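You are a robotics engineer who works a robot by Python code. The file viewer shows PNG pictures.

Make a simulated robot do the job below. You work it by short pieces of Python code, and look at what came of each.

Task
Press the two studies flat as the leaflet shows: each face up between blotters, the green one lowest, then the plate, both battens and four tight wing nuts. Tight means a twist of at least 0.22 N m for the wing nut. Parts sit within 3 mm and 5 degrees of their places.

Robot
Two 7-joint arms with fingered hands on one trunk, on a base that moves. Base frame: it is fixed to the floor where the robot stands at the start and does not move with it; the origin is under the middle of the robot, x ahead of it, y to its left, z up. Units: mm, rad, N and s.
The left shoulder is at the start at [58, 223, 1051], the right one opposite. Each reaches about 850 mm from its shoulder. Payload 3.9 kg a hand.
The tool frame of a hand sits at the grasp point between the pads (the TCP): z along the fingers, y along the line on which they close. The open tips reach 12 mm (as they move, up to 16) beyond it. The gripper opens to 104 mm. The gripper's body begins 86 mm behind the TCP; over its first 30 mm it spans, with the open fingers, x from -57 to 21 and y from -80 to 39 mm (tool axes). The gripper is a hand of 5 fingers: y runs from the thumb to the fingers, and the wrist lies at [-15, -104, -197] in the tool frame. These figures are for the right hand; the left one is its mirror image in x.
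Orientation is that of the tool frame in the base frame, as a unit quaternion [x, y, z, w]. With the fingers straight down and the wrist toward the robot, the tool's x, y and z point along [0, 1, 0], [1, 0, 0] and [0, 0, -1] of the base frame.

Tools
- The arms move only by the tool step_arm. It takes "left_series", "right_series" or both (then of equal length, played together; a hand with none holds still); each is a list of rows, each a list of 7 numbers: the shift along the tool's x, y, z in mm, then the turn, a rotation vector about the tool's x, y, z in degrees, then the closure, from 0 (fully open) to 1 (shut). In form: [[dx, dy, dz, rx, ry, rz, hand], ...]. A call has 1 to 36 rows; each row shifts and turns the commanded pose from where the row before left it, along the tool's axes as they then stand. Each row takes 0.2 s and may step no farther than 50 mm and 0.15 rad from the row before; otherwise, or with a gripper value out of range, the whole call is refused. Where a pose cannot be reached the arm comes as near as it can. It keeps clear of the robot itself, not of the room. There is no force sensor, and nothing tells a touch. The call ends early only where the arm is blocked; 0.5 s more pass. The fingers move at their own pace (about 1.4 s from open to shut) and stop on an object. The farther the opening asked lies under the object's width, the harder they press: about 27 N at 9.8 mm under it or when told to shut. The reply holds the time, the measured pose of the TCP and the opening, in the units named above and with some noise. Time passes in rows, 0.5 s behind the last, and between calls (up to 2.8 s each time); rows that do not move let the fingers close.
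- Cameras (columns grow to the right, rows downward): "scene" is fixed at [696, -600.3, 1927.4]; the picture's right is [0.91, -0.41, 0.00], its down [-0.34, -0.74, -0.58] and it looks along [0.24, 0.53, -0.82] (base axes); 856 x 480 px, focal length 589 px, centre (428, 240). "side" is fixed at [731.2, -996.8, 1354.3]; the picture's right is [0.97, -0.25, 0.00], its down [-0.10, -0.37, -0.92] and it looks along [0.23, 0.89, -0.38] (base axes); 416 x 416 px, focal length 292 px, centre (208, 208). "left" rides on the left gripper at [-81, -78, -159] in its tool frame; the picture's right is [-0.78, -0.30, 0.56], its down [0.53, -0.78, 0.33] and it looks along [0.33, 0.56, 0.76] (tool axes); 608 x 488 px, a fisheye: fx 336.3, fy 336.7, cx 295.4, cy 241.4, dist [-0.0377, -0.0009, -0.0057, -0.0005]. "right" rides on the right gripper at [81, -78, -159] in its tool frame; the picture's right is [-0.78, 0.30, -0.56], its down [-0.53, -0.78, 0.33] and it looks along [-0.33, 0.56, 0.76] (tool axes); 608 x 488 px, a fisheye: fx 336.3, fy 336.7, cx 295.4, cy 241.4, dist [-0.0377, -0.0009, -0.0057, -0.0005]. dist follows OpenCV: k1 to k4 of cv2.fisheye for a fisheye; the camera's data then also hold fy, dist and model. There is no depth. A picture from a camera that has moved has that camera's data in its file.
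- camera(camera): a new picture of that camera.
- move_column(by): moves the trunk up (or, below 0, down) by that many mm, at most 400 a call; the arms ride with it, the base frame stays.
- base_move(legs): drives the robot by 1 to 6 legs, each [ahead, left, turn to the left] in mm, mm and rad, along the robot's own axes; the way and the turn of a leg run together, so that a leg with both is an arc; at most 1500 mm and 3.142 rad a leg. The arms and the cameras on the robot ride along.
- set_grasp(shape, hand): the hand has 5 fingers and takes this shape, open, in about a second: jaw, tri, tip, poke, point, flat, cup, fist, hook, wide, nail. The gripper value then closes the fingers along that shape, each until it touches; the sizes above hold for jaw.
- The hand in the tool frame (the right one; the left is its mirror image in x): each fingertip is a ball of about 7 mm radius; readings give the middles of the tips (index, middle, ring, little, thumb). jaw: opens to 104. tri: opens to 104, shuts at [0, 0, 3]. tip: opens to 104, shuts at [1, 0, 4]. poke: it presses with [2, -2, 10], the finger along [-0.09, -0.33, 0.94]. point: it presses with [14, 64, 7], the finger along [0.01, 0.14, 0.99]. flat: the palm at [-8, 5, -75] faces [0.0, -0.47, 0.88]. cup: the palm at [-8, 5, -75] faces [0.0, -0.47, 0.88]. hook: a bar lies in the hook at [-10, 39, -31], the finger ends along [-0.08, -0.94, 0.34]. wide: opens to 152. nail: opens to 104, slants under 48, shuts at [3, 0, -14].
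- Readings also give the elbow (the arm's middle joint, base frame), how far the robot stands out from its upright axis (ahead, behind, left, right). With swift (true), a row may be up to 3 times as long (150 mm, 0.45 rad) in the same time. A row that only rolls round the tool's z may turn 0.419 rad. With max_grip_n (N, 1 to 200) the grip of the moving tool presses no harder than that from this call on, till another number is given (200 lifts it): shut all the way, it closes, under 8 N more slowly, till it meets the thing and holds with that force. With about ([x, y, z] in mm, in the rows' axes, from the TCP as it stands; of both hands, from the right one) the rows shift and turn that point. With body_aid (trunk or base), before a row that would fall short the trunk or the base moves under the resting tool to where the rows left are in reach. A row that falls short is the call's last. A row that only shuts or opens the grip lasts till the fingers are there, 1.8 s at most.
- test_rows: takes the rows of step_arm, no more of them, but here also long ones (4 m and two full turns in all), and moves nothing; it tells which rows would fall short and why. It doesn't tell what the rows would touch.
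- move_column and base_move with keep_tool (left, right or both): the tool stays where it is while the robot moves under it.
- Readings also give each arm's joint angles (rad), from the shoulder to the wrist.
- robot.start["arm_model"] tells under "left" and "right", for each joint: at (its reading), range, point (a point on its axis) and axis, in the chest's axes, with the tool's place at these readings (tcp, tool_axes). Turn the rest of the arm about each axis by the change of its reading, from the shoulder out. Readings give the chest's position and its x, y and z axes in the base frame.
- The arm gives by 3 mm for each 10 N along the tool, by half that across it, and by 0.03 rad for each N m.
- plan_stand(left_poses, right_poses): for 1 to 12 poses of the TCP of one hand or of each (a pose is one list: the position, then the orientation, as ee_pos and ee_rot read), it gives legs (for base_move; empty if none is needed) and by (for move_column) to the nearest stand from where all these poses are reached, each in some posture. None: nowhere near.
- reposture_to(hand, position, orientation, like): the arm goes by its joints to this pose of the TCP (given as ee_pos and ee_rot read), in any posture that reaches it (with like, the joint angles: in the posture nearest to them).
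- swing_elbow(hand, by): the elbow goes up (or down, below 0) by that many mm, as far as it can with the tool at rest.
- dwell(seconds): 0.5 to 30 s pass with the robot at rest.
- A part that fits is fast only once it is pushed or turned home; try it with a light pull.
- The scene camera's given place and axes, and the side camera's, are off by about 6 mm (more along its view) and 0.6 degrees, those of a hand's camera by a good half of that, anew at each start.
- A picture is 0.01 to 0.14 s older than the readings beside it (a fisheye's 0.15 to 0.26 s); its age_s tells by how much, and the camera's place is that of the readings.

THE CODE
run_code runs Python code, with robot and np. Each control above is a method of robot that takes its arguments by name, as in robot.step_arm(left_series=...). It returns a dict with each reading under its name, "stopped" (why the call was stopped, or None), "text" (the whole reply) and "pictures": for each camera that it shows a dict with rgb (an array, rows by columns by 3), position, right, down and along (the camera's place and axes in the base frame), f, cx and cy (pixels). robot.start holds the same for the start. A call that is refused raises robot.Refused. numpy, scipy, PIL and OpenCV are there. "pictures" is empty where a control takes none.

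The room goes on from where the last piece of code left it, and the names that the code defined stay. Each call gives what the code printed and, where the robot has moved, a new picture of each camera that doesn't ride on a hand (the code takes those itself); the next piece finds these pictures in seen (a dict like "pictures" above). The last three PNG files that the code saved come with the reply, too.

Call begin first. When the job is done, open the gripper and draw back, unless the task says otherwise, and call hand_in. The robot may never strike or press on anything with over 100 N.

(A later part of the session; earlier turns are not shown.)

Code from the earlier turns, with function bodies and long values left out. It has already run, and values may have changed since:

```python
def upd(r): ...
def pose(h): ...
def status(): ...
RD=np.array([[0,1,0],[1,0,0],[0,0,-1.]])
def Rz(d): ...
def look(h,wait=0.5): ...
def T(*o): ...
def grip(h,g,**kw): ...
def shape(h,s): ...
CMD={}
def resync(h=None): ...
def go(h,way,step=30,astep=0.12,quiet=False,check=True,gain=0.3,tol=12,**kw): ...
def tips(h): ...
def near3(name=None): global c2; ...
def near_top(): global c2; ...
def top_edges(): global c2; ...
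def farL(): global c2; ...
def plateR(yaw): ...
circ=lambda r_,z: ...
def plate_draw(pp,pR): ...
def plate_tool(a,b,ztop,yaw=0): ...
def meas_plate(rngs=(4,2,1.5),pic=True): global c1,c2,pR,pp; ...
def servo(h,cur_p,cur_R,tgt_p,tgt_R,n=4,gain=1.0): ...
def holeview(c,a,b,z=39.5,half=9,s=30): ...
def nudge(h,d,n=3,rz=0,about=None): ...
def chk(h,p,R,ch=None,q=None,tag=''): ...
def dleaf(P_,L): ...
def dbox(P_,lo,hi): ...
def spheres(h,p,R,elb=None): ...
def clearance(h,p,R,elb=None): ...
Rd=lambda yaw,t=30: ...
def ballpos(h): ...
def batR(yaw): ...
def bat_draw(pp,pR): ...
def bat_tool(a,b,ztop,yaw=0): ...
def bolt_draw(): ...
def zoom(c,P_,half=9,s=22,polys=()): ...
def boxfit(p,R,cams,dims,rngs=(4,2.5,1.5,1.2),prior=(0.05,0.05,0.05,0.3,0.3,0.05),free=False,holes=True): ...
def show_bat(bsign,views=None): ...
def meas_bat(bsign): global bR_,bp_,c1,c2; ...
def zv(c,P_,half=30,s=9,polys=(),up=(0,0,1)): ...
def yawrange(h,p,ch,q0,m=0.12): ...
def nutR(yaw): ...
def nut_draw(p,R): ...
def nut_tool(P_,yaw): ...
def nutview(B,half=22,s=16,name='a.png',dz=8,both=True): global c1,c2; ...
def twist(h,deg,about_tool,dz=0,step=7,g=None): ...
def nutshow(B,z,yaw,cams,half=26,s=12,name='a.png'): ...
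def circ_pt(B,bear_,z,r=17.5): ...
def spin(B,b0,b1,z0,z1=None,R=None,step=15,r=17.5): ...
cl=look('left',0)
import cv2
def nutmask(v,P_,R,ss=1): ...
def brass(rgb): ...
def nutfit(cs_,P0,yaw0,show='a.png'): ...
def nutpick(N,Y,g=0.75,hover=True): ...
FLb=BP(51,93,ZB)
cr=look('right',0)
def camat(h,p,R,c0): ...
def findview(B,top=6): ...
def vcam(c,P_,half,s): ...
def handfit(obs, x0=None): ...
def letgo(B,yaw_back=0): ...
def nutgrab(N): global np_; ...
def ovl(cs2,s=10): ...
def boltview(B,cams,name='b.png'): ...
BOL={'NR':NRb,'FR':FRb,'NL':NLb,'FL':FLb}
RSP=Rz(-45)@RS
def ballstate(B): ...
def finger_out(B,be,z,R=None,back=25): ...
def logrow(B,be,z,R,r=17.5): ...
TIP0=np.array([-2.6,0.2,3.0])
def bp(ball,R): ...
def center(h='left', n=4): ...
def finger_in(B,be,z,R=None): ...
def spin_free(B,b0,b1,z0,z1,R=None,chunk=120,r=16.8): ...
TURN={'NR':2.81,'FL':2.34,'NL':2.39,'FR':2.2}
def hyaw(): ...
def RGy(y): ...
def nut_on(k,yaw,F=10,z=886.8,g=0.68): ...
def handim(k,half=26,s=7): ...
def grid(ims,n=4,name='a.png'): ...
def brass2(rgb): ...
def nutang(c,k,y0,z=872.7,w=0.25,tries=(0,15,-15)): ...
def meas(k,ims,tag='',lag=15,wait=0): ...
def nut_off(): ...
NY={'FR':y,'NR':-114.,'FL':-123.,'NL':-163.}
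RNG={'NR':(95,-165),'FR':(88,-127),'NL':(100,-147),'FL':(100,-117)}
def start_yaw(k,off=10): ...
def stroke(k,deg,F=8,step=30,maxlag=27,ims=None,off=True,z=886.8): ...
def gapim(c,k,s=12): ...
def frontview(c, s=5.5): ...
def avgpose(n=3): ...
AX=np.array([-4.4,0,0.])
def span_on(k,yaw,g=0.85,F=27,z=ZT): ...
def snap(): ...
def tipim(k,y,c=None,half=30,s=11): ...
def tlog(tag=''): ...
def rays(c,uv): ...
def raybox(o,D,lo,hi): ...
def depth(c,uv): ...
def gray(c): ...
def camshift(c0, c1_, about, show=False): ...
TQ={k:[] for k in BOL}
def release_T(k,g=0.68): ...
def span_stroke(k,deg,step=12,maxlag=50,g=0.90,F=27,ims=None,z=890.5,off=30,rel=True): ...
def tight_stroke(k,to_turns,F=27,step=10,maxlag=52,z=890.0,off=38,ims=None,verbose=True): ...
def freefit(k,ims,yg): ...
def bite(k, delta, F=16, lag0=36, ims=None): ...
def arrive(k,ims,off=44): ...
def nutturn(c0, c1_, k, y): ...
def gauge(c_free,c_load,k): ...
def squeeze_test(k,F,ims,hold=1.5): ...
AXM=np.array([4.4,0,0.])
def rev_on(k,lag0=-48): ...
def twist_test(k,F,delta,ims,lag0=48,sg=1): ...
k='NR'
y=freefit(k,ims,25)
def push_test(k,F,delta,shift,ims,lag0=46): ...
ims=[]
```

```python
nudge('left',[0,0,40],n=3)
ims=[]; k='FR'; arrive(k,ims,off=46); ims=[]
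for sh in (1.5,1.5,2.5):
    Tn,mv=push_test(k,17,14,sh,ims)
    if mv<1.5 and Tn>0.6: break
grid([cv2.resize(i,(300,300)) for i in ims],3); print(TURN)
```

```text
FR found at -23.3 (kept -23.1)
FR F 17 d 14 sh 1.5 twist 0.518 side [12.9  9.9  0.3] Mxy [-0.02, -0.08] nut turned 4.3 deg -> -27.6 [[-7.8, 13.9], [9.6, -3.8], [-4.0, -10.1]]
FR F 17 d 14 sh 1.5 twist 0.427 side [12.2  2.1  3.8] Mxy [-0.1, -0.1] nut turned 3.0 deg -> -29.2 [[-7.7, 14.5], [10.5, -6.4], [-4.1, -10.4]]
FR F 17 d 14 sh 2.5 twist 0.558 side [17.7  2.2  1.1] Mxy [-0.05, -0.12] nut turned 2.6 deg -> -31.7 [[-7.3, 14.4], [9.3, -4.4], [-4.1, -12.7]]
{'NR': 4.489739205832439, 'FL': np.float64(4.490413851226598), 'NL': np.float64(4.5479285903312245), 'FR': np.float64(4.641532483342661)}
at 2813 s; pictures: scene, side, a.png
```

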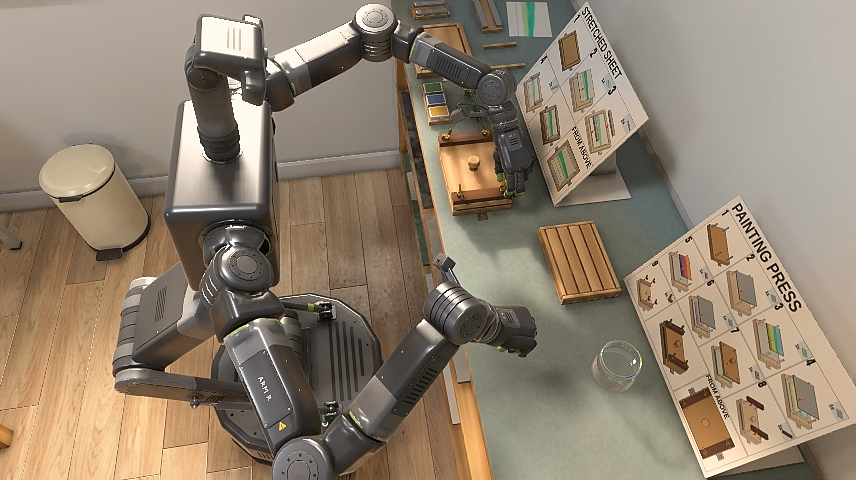

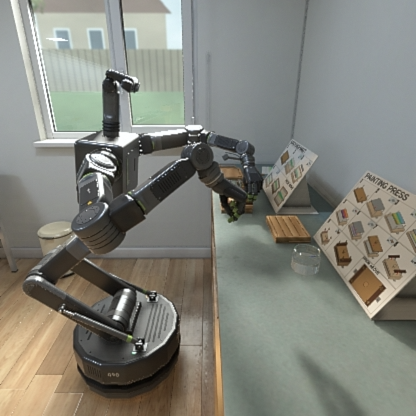

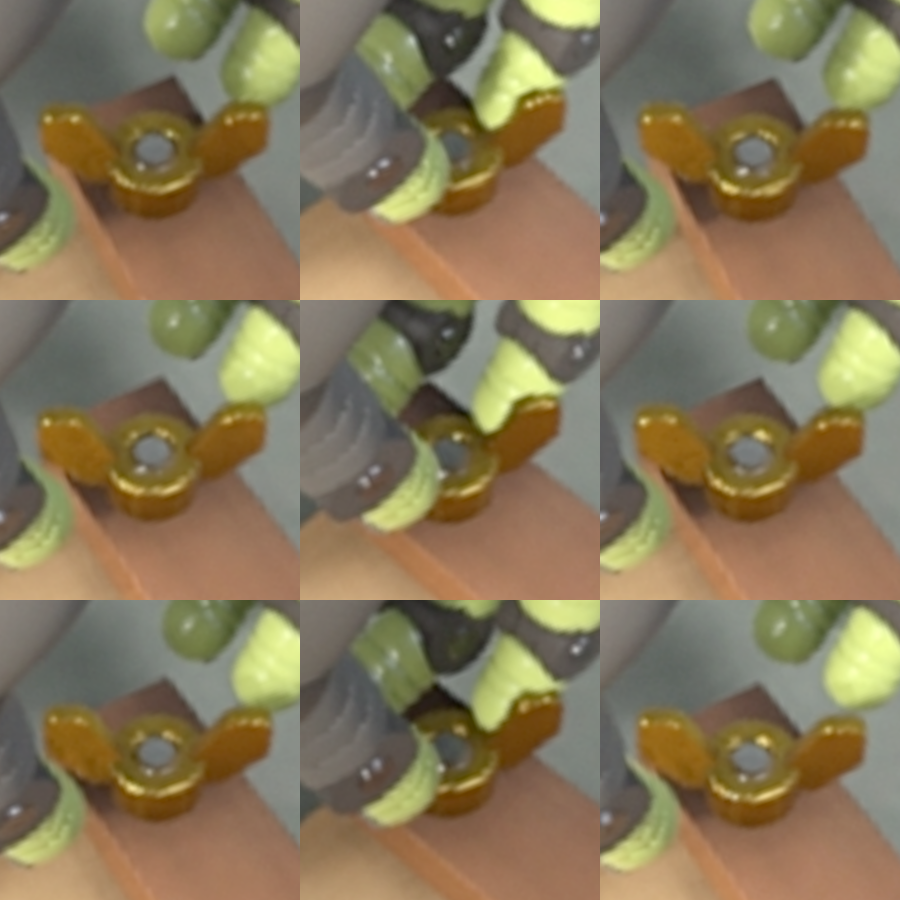

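```python
nudge('left',[0,0,40],n=3)
ims=[]; k='FL'; arrive(k,ims,off=46); ims=[]
for sh in (1.5,3.0):
    Tn,mv=push_test(k,19,14,sh,ims,lag0=45)
    if mv>5 or Tn>0.7: break
grid([cv2.resize(i,(300,300)) for i in ims],3); print(TURN)
```

```text
FL found at 6.1 (kept 2.9)
FL F 19 d 14 sh 1.5 twist 0.498 side [ 8.  13.8  0.1] Mxy [-0.01, -0.1] nut turned 2.5 deg -> 1.3 [[-9.0, 13.7], [8.5, -5.8], [-4.4, -12.3]]
FL F 19 d 14 sh 3.0 twist 0.642 side [ 9.1 16.9  1.8] Mxy [-0.01, -0.13] nut turned 1.6 deg -> 1.1 [[-6.9, 14.8], [9.7, -5.1], [-5.1, -10.8]]
{'NR': 4.489739205832439, 'FL': np.float64(4.492740400845836), 'NL': np.float64(4.5479285903312245), 'FR': np.float64(4.641532483342661)}
at 2842 s; pictures: scene, side, a.png
```

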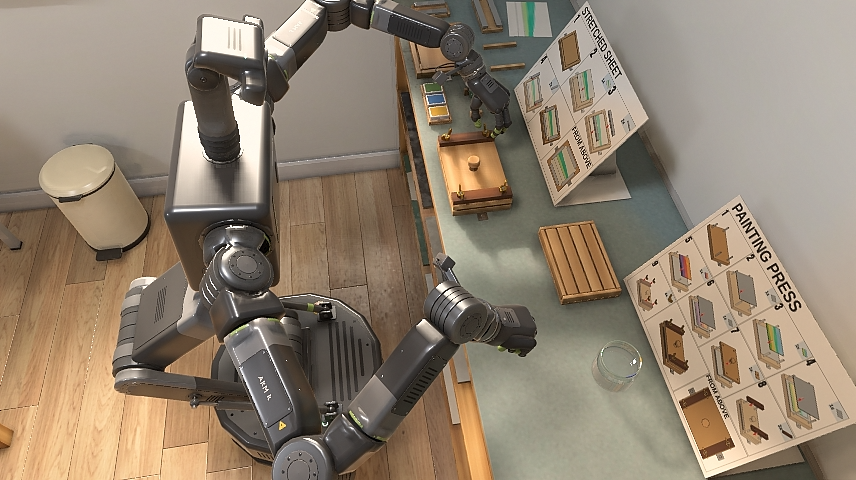

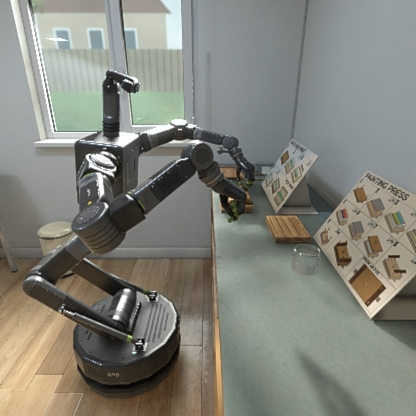

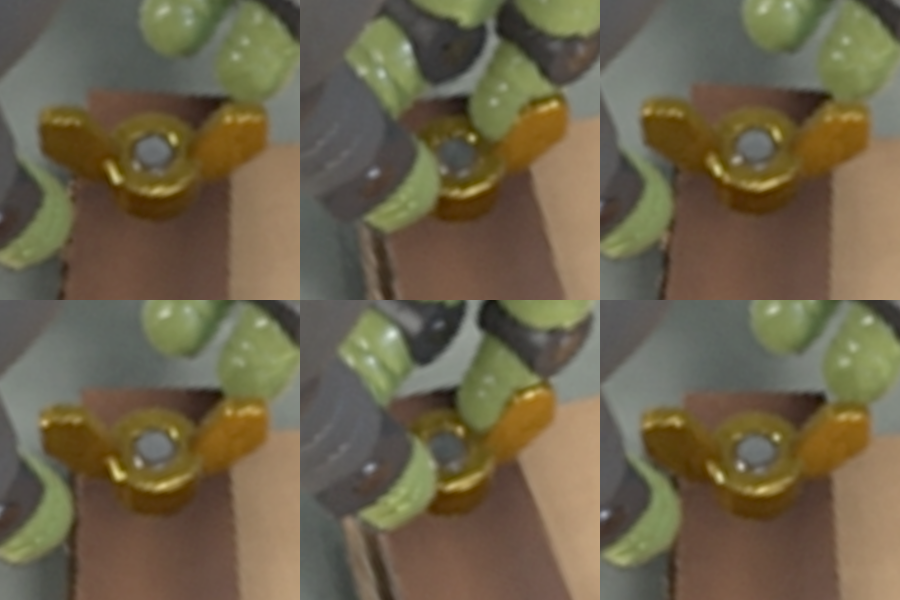

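```python
def rev_stroke(k,deg,ims,F=11):
    B=BOL[k]; lo,hi=RNG[k][1]+5,RNG[k][0]-5
    yw=NY[k]+45
    while yw-180>=lo: yw-=180
    while yw<lo: yw+=180
    NY[k]=yw-45; p,R=CMD['left']; y0=hyaw(); assert p[2]>920
    tgt=np.array([B[0],B[1],930.])-RGy(yw)@AXM; n=max(2,int(np.ceil(abs(yw-y0)/8)),int(np.linalg.norm(tgt-p)/30)+1)
    go('left',[(p+(tgt-p)*i/n,RGy(y0+(yw-y0)*i/n),0.68,1) for i in range(1,n+1)],gain=0,quiet=True,astep=0.15)
    center(); tgt[2]=889.5; go('left',[(tgt,RGy(yw),0.68,4)],gain=0,quiet=True)
    yb=NY[k]; grip('left',1.0,max_grip_n=F); upd(robot.dwell(seconds=0.8)); d=min(deg,hi-yw); twist('left',d,AXM,step=5)
    ims.append(zv(look('left',0),B+[0,0,2],half=26,s=7)); Tn=release_T(k); y=freefit(k,ims,hyaw()-42)-2; nudge('left',[0,0,40],n=3)
    TURN[k]+=(yb-y)/360; NY[k]=y; print(k,'backed %.1f -> yaw %.1f turns %.2f'%(y-yb,y,TURN[k])); return y-yb
nudge('left',[0,0,40],n=3); ims=[]
d=rev_stroke('FL',140,ims)
if d<120: rev_stroke('FL',135-d,ims)
grid(ims,4)
```

```text
GAUGE FL: F [ 0.  -1.8 -0.3] M [0.015, -0.019, -0.05] -> twist -0.059 N m (n 151, res 0.09) tips [[-7.4, 1.0, 1.9], [9.1, 10.8, 1.8], [0.5, -10.5, 1.8]]
FL backed 58.0 -> yaw 59.2 turns 4.33
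  GAUGE FL: F [3.  3.4 3.3] M [0.022, -0.052, 0.056] -> twist 0.074 N m (n 162, res 0.05) tips [[-7.8, 1.5, 2.7], [8.5, 10.2, 3.0], [3.5, -6.6, 0.3]]
FL backed 86.3 -> yaw -34.5 turns 4.09
at 2877 s; pictures: scene, side, a.png
```

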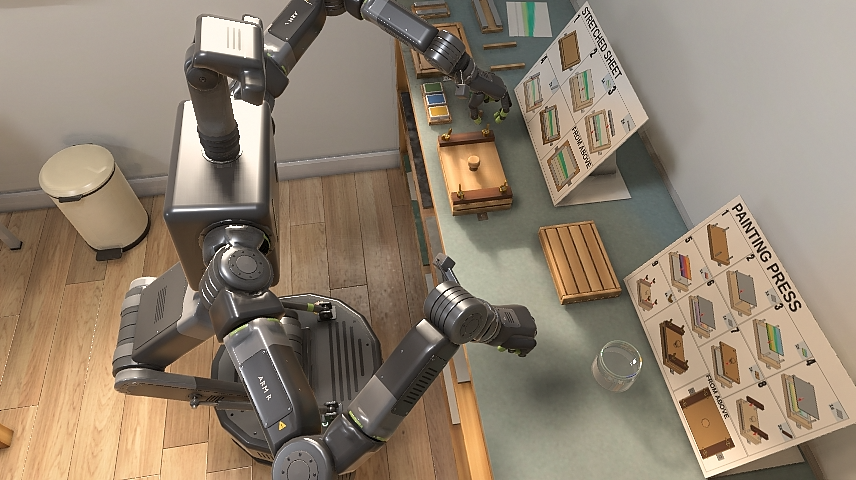

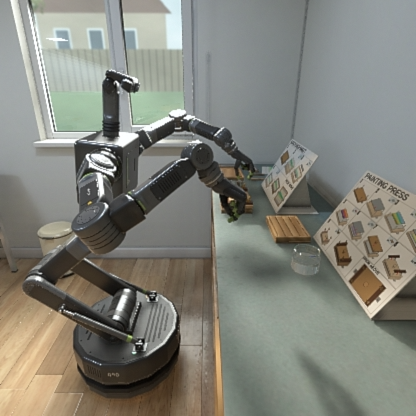

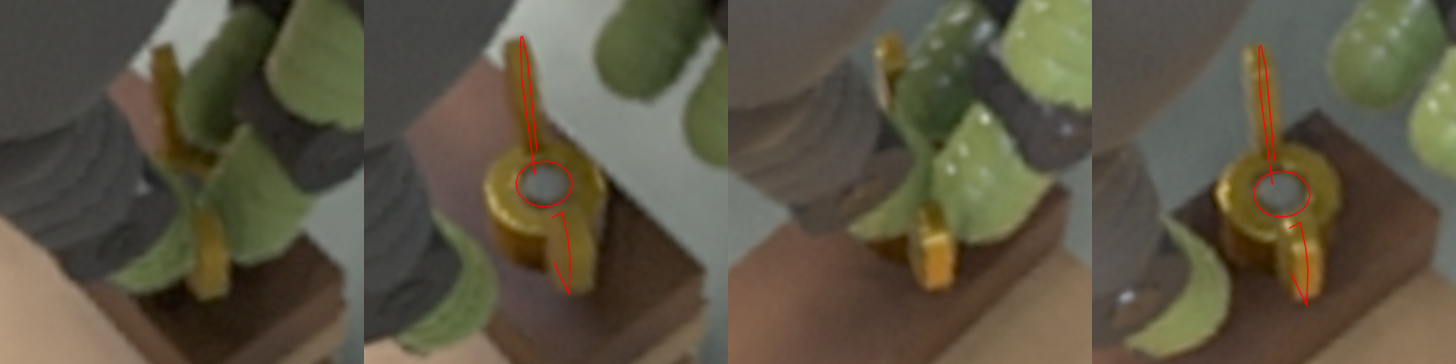

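```python
ims=[]; k='NR'; arrive(k,ims,off=46); ims=[]
for dl,sh in ((10,0),(14,1.5),(14,3.0)):
    Tn,mv=push_test(k,17,dl,sh,ims,lag0=45)
    if mv>5 or Tn>0.7: break
grid([cv2.resize(i,(300,300)) for i in ims],3); print(TURN)
```

```text
NR found at -0.8 (kept -2.2)
NR F 17 d 10 sh 0 twist 0.432 side [1.5 9.8 0.2] Mxy [-0.02, -0.01] nut turned -1.0 deg -> -1.7 [[-8.4, 12.9], [10.3, -4.2], [-3.9, -12.3]]
NR F 17 d 14 sh 1.5 twist 0.586 side [ 6.4 15.8  0.5] Mxy [-0.0, 0.01] nut turned -0.4 deg -> -2.2 [[-7.3, 17.0], [8.9, -4.4], [-5.3, -10.1]]
NR F 17 d 14 sh 3.0 twist 0.670 side [15.9 16.6 -1.4] Mxy [0.04, -0.09] nut turned 0.3 deg -> -1.9 [[-7.9, 17.7], [10.7, -2.6], [-5.1, -9.5]]
{'NR': 4.4825895427426765, 'FL': np.float64(4.091723131918935), 'NL': np.float64(4.5479285903312245), 'FR': np.float64(4.641532483342661)}
at 2916 s; pictures: scene, side, a.png
```

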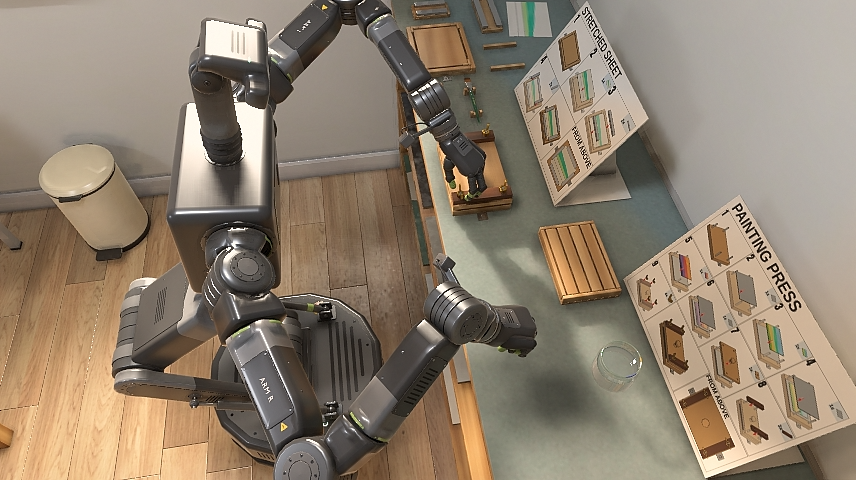

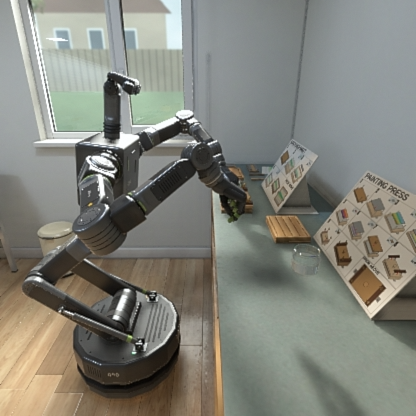

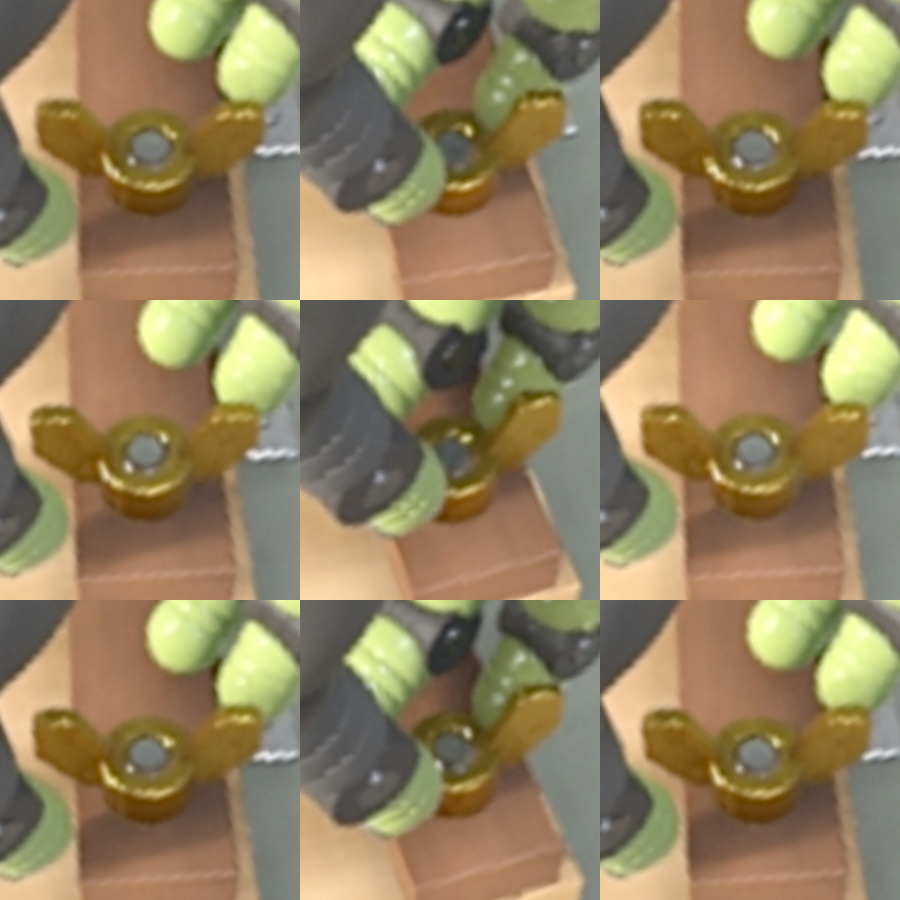

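```python
nudge('left',[0,0,40],n=3)
go('left',[([1110,600,965],Rz(-45)@RD)],quiet=True)
shape('left','poke'); grip('left',1.0,max_grip_n=200)
go('right',[([1080,250,960],Rz(25)@RD),([1130,360,945],Rz(40)@RD),([1185,425,932],Rz(45)@RD)])
w=NY['FL']+90; print('wing',w)
go('left',[bp(circ_pt(FLb,w-90,100),RSP)],quiet=True)
finger_in(FLb,w-90,48.5)
def spin_ccw(B,b0,b1,z0,z1,chunk=180,r=16.8):
    n=int(np.ceil(abs(b1-b0)/chunk))
    for j in range(n):
        s,e=b0+(b1-b0)*j/n,b0+(b1-b0)*(j+1)/n
        spin(B,s,e,z0+(z1-z0)*j/n,z0+(z1-z0)*(j+1)/n,R=RSP,r=r); print(round(e),ballstate(B),pose('left')[0]-CMD['left'][0])
        if np.linalg.norm(pose('left')[0]-CMD['left'][0])>5: print('LAG'); return e
    return b1
e=spin_ccw(FLb,w-90,w-25+1080,48.5,51)
finger_out(FLb,e,51,back=-40)
c1=look('right'); c2=look('left',0); nutshow(FLb,35.6,e+25-90,[c1,c2])
```

```text
right at [1183.7  424.4  931.2] err [-1.3 -0.6 -0.8] aerr [-0.1  0.1  0.3] open 0.0
wing 55.49055758203514
in (-33.2, 17.9, 47.9) [-0.4 -0.7 -0.5]
129 (126.2, 17.5, 47.2) [-0.   0.3 -1.3]
293 (-65.8, 20.0, 48.7) [-0.4 -1.3 -0.2]
456 (84.9, 17.1, 49.6) [1.2 1.8 0.4]
620 (-89.8, 17.5, 49.6) [ 0.6  0.4 -0.8]
783 (52.3, 19.1, 51.0) [1.7 1.5 0.3]
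947 (-151.1, 16.6, 49.3) [-0.3  1.4 -1. ]
1110 (25.2, 20.4, 52.3) [1.3 1.4 1.1]
at 2953 s; pictures: scene, side, a.png
```

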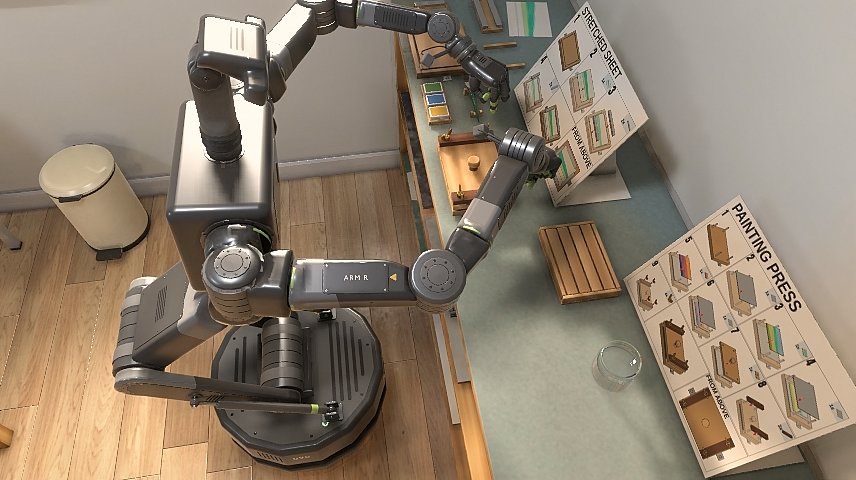

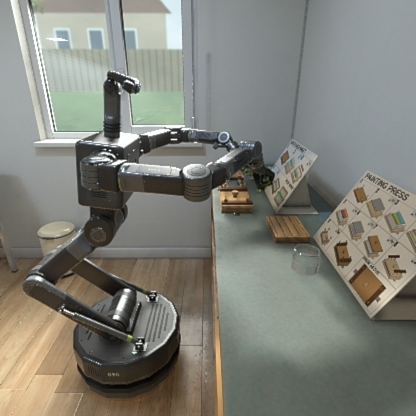

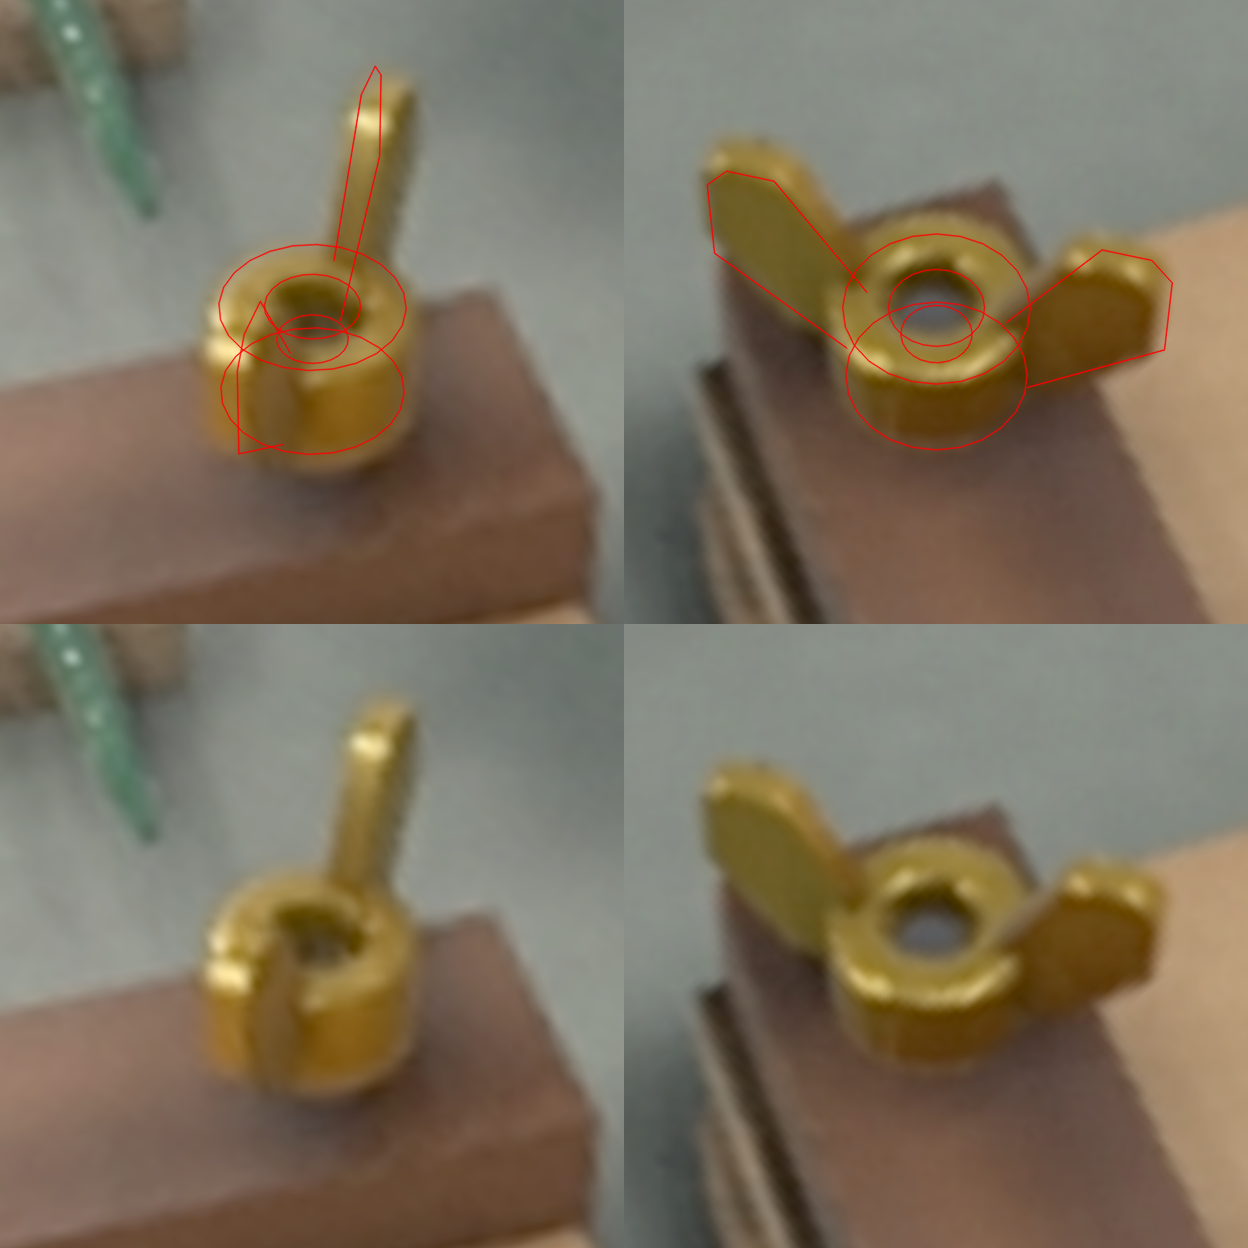

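```python
import inspect
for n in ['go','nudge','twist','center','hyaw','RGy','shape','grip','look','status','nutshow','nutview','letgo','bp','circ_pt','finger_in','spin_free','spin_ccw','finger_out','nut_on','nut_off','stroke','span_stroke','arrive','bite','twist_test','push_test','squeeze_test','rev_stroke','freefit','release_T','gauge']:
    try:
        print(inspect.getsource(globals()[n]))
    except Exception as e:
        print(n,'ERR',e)
print(TURN,NY)
```

```text
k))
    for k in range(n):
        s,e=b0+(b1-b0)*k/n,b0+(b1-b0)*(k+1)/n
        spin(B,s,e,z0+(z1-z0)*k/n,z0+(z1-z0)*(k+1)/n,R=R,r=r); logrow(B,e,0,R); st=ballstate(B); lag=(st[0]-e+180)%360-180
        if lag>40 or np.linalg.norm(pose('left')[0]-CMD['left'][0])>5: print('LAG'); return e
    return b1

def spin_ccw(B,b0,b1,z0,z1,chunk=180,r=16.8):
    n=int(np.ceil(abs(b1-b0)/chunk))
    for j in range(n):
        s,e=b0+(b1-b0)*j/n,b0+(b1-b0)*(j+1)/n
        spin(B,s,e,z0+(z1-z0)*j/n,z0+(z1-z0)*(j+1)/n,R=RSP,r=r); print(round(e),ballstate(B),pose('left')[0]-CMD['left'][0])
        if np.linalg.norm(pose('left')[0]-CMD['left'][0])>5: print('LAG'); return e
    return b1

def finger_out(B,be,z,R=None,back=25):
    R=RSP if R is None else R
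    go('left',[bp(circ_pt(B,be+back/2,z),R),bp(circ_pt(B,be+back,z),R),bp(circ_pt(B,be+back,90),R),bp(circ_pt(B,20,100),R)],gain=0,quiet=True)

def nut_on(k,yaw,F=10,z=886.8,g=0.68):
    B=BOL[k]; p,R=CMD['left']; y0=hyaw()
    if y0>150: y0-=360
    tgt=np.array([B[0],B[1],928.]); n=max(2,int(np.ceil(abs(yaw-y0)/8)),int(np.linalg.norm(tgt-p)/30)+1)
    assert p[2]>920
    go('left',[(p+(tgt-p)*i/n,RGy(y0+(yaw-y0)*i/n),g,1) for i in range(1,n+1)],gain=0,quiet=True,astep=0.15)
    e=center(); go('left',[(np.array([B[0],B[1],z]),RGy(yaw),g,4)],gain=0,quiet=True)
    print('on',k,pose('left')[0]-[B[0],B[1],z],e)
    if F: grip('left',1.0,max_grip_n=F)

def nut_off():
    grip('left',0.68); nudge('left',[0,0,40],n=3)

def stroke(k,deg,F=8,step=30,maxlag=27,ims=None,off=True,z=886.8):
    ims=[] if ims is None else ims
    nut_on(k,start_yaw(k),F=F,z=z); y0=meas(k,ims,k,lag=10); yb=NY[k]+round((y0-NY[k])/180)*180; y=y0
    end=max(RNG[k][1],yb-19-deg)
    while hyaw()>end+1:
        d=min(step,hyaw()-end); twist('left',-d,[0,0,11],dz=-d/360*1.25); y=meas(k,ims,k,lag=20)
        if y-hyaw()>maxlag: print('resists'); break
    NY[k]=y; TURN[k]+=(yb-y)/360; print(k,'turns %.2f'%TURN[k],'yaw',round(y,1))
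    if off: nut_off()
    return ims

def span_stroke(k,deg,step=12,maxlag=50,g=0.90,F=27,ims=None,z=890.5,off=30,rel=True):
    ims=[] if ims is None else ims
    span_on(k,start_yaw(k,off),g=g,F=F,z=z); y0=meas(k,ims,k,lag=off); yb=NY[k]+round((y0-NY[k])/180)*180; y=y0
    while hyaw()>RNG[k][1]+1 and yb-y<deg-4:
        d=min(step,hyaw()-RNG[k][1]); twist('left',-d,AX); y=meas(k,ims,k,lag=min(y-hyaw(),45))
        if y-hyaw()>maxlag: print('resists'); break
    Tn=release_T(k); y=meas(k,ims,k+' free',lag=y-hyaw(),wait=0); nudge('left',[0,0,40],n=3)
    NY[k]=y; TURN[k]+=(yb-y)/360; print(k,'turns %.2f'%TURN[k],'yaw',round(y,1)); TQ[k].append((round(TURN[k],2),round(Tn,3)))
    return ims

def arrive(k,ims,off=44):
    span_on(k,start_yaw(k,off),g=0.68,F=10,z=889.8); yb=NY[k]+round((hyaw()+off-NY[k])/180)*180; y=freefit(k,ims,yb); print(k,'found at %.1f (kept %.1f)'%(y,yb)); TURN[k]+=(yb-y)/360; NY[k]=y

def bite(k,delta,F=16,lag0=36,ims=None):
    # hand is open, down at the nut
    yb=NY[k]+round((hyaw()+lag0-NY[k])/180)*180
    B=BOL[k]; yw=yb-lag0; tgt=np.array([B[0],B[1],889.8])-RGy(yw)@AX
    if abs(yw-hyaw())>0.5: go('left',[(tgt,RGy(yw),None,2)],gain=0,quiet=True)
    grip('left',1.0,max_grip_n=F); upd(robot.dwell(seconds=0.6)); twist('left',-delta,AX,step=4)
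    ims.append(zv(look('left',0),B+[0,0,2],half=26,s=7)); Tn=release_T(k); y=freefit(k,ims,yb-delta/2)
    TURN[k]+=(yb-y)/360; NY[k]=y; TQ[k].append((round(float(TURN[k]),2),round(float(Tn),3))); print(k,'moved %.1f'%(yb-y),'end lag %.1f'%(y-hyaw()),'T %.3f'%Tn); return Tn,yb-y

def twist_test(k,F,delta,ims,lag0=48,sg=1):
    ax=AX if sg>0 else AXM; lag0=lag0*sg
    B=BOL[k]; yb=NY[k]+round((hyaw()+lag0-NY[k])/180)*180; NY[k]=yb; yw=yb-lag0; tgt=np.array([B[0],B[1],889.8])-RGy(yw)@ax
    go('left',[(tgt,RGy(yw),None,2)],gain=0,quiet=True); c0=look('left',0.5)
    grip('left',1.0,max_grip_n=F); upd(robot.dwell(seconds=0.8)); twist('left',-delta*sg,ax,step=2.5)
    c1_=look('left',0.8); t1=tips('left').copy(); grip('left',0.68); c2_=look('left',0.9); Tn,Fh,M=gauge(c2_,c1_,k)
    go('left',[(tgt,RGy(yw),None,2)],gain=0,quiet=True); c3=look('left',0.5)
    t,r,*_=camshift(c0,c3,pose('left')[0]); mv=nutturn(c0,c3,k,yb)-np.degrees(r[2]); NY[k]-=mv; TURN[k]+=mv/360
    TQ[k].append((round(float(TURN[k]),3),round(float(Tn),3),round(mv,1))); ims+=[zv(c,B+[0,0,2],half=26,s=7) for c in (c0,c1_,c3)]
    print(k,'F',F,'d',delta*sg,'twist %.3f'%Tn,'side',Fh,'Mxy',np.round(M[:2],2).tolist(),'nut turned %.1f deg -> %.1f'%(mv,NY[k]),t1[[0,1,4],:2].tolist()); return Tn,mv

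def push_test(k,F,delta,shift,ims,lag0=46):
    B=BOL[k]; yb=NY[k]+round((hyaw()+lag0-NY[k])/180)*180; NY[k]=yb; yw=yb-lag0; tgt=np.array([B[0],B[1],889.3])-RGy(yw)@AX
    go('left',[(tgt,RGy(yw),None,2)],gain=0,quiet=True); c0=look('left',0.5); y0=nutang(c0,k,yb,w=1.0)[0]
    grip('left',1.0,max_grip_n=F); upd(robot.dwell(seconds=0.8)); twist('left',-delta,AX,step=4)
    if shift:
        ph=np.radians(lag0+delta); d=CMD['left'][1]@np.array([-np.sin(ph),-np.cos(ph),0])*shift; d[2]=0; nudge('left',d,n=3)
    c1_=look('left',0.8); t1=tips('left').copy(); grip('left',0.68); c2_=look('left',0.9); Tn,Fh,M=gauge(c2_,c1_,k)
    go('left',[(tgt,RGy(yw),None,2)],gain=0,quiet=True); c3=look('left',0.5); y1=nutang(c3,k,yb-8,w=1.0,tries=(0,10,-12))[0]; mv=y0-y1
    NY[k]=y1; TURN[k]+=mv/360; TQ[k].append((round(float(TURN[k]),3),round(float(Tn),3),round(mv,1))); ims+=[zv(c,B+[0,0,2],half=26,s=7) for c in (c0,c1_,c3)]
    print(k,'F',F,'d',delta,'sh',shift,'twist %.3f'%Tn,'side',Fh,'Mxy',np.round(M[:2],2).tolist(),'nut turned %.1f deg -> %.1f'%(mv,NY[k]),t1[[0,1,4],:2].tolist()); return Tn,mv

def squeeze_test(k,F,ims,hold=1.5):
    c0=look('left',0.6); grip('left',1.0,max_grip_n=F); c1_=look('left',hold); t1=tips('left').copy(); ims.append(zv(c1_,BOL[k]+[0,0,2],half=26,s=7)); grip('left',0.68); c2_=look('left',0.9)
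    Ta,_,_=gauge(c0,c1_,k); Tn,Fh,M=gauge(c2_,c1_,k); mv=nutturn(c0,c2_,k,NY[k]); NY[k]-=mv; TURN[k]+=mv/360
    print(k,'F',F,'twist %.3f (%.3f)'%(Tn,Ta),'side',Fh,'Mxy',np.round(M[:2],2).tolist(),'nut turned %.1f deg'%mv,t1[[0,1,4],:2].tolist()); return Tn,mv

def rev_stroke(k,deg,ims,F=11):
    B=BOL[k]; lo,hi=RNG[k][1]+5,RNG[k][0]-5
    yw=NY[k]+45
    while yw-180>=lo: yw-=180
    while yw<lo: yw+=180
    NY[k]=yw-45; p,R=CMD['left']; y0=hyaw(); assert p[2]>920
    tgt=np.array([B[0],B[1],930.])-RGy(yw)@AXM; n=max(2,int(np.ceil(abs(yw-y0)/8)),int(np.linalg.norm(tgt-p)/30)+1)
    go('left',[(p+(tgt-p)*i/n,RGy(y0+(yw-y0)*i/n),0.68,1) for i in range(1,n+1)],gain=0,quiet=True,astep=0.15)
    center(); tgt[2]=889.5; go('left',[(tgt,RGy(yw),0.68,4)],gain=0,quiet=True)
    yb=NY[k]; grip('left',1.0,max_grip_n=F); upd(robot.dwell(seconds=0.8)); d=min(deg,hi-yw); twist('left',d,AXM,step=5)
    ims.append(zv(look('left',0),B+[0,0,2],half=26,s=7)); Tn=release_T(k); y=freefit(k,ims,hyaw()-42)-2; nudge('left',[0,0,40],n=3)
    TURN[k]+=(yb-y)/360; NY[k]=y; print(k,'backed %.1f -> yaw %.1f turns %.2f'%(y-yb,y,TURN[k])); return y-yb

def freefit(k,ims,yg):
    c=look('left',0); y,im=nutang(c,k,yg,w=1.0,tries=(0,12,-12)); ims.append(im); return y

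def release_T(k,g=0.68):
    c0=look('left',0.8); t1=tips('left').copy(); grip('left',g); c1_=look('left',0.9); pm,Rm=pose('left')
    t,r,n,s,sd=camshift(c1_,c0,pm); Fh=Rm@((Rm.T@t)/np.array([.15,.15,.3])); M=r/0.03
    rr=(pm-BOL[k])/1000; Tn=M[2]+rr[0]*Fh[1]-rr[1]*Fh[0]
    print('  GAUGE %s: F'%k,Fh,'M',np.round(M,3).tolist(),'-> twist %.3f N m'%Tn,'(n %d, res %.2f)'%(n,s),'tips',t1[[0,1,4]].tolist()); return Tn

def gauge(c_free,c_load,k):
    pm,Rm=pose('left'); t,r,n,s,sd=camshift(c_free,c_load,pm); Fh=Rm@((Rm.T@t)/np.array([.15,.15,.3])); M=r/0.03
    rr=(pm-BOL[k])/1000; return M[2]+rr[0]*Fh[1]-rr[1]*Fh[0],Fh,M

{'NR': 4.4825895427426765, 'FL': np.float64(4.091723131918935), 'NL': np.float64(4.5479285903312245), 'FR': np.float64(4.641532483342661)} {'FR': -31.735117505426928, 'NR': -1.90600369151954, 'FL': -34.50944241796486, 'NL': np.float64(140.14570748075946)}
at 2953 s; pictures: none, as the robot has not moved
```

```python
TURN['FL']=1.1; NY['FL']=-38.
status()
cr=look('right',0.3); cl=look('left',0)
nutshow(BOL['FL'],35.6,-38,[cr,cl])
print(ballstate(BOL['FL']), RSP, TIP0)
```

```text
t 2952.9 robotT [553.1 378.9] hd -0.004 chest [ 560.5  379.5 1092.3] pitch 7.0 travel [-207.0, 184.0]
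left [1155.8  654.   942.8] y [0.662, -0.667, 0.342] z [0.238, -0.245, -0.94] open 0.2 poke q [1.8, 1.1, -1.71, 1.52, 2.16, -0.65, -0.65] elb [ 763.1  886.2 1103.2]
right [1184.2  424.7  930.5] y [0.704, 0.71, -0.003] z [-0.002, -0.001, -1.0] open 0.0 tri q [1.61, 0.18, -1.27, 1.12, -1.85, 1.15, -3.01] elb [ 924.3  115.1 1066.7]
Traceback (most recent call last):
  File "code291", line 3, in <module>
    cr=look('right',0.3); cl=look('left',0)
  File "code20", line 2, in look
    def look(h,wait=0.5): return cal(shot(h,wait))
                                     ~~~~^^^^^^^^
  File "code14", line 5, in shot
    if wait: upd(robot.dwell(seconds=wait))
                 ~~~~~~~~~~~^^^^^^^^^^^^^^
Refused: 0.3 is not a number from 0.5 to 30
at 2953 s; pictures: none, as the robot has not moved
```

```python
cr=look('right',0.5); cl=look('left',0)
nutshow(BOL['FL'],35.6,-38,[cr,cl])
print(ballstate(BOL['FL']), RSP, TIP0)
```

```text
(28.7, 18.8, 100.2) [[ 0.7  0.7  0.2]
 [ 0.7 -0.7 -0.2]
 [ 0.   0.3 -0.9]] [-2.6  0.2  3. ]
at 2953 s; pictures: scene, side, a.png
```

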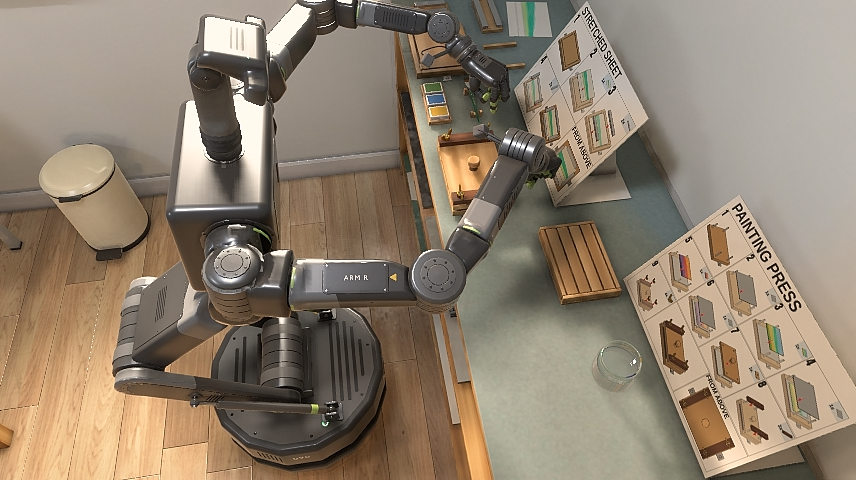

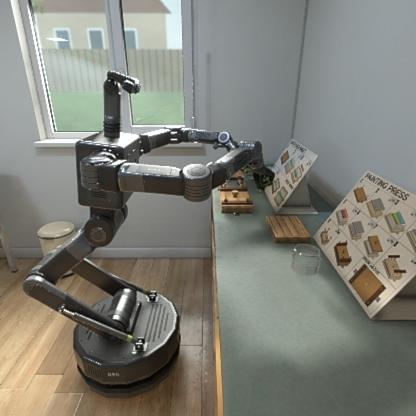

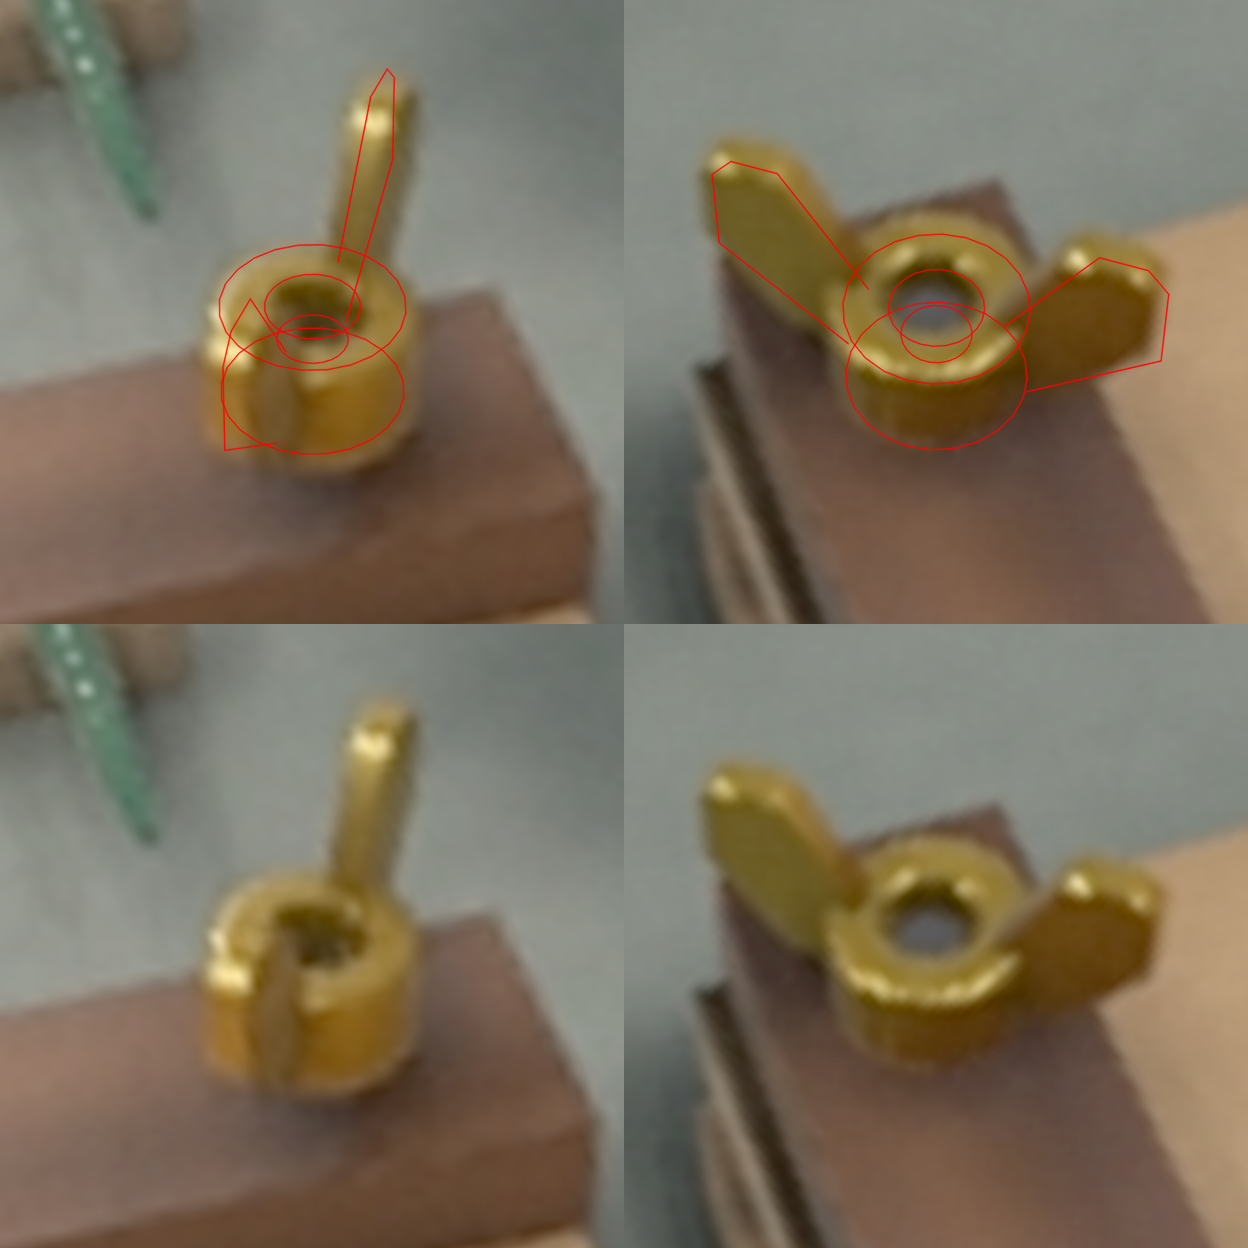

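```python
B=BOL['FL']
finger_in(B,0,50.8)
e=spin_ccw(B,0,318,50.8,51.5)
finger_out(B,e,51.5,back=-40)
cr=look('right',0.5); cl=look('left',0)
nutshow(B,36.6,-108,[cr,cl])
```

```text
in (4.8, 16.7, 49.2) [0.5 0.9 0. ]
159 (154.2, 19.4, 50.9) [ 0.6  1.1 -0.5]
318 (-40.7, 19.7, 50.9) [ 0.7 -1.4  0.4]
at 2965 s; pictures: scene, side, a.png
```

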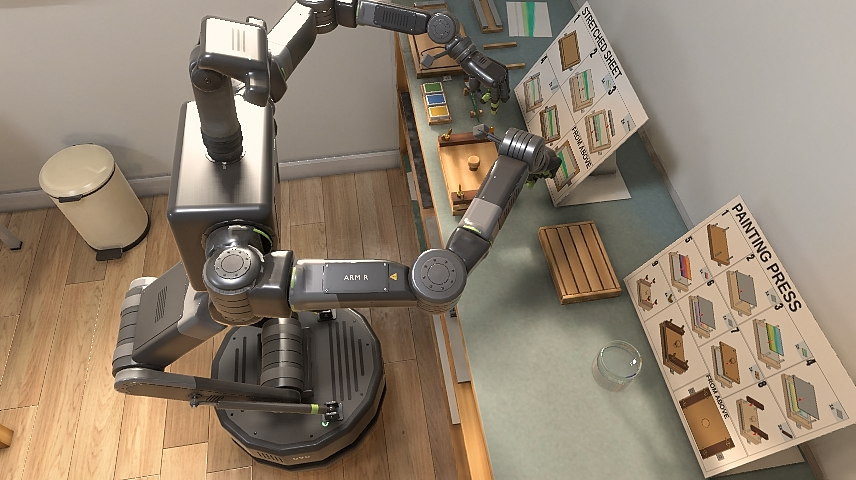

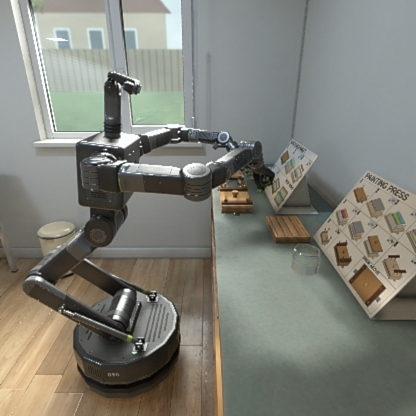

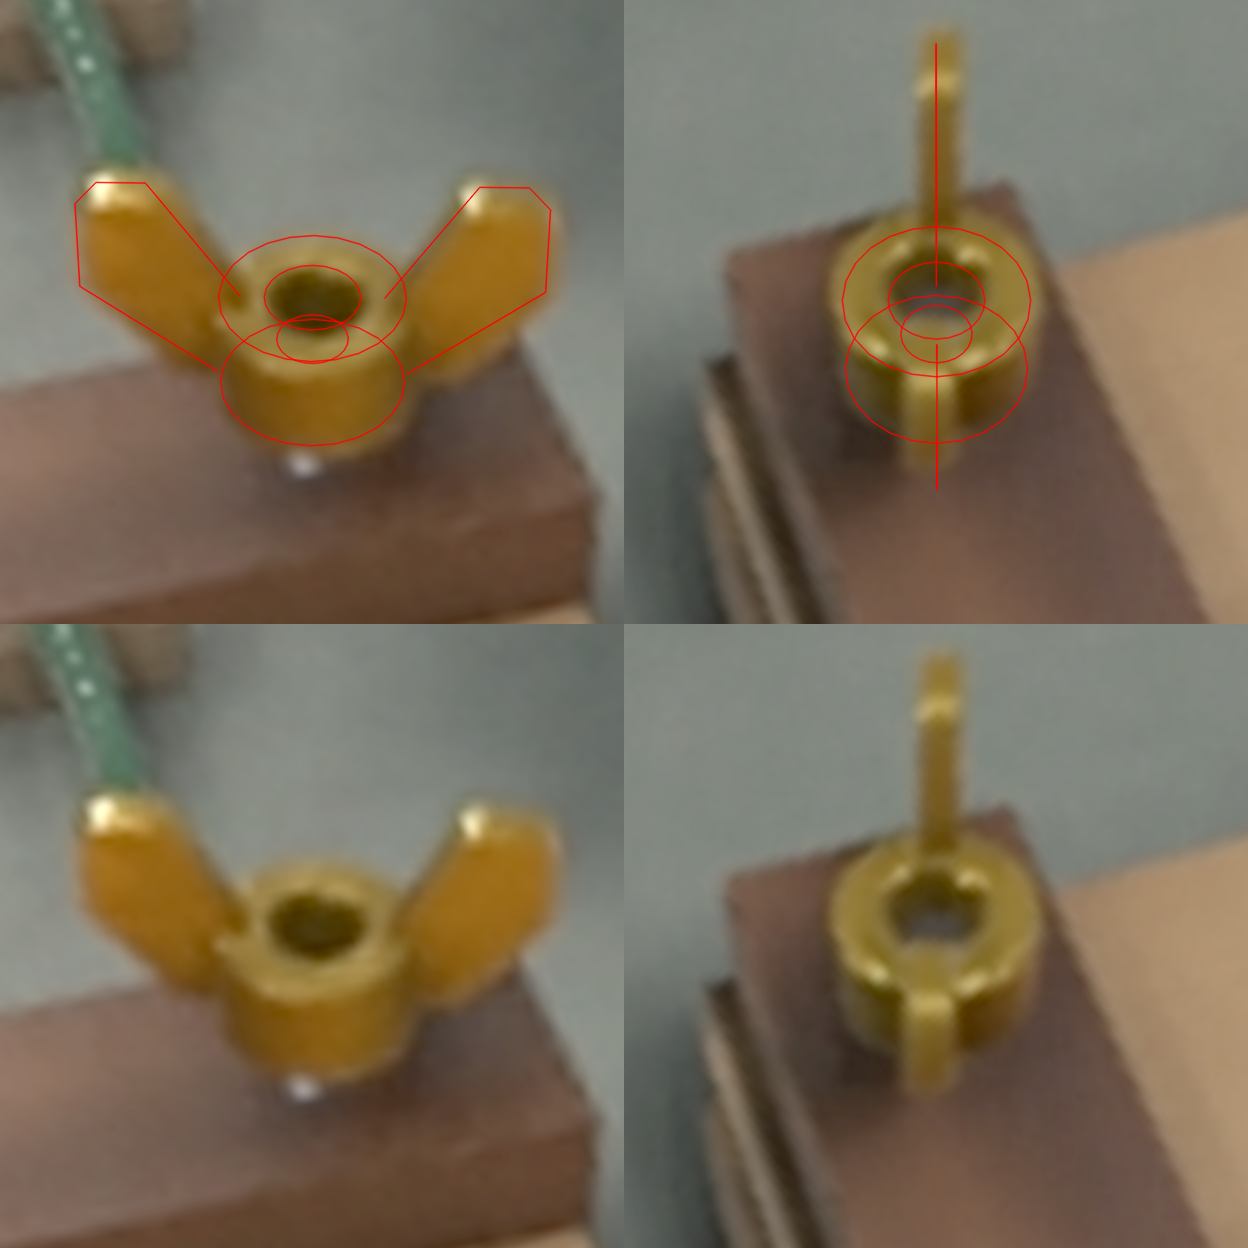

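```python
TURN['FL']=0.30; NY['FL']=-108.
go('left',[(np.array([1138.5,655.,970.]),RGy(-45))],gain=0)
shape('left','tri'); grip('left',0.68,max_grip_n=10); resync('left')
go('left',[(np.array([1138.5,642.5,945.]),RGy(-45))],gain=0)
nut_on('FL',-108,F=0,z=888.8)
cr=look('right',0.5); cl=look('left',0)
nutshow(B,36.6,-108,[cr,cl]); print(tips('left'))
```

```text
left at [1137.9  654.8  969.5] err [-0.6 -0.2 -0.5] aerr [-0.2  0.2  0.1] open 0.2
left at [1138.1  644.1  945.1] err [-0.4  1.6  0.1] aerr [-0.   0.2  0.1] open 32.1
on FL [-0.2  1.2  0.4] [0.9 1.1 0.9]
[[ -8.9  23.1   4.3]
 [  9.2  22.9   4.4]
 [ 25.   -6.6 -54.4]
 [ 37.2  -8.2 -62.5]
 [ -0.4 -25.3   3.1]]
at 2977 s; pictures: scene, side, a.png
```

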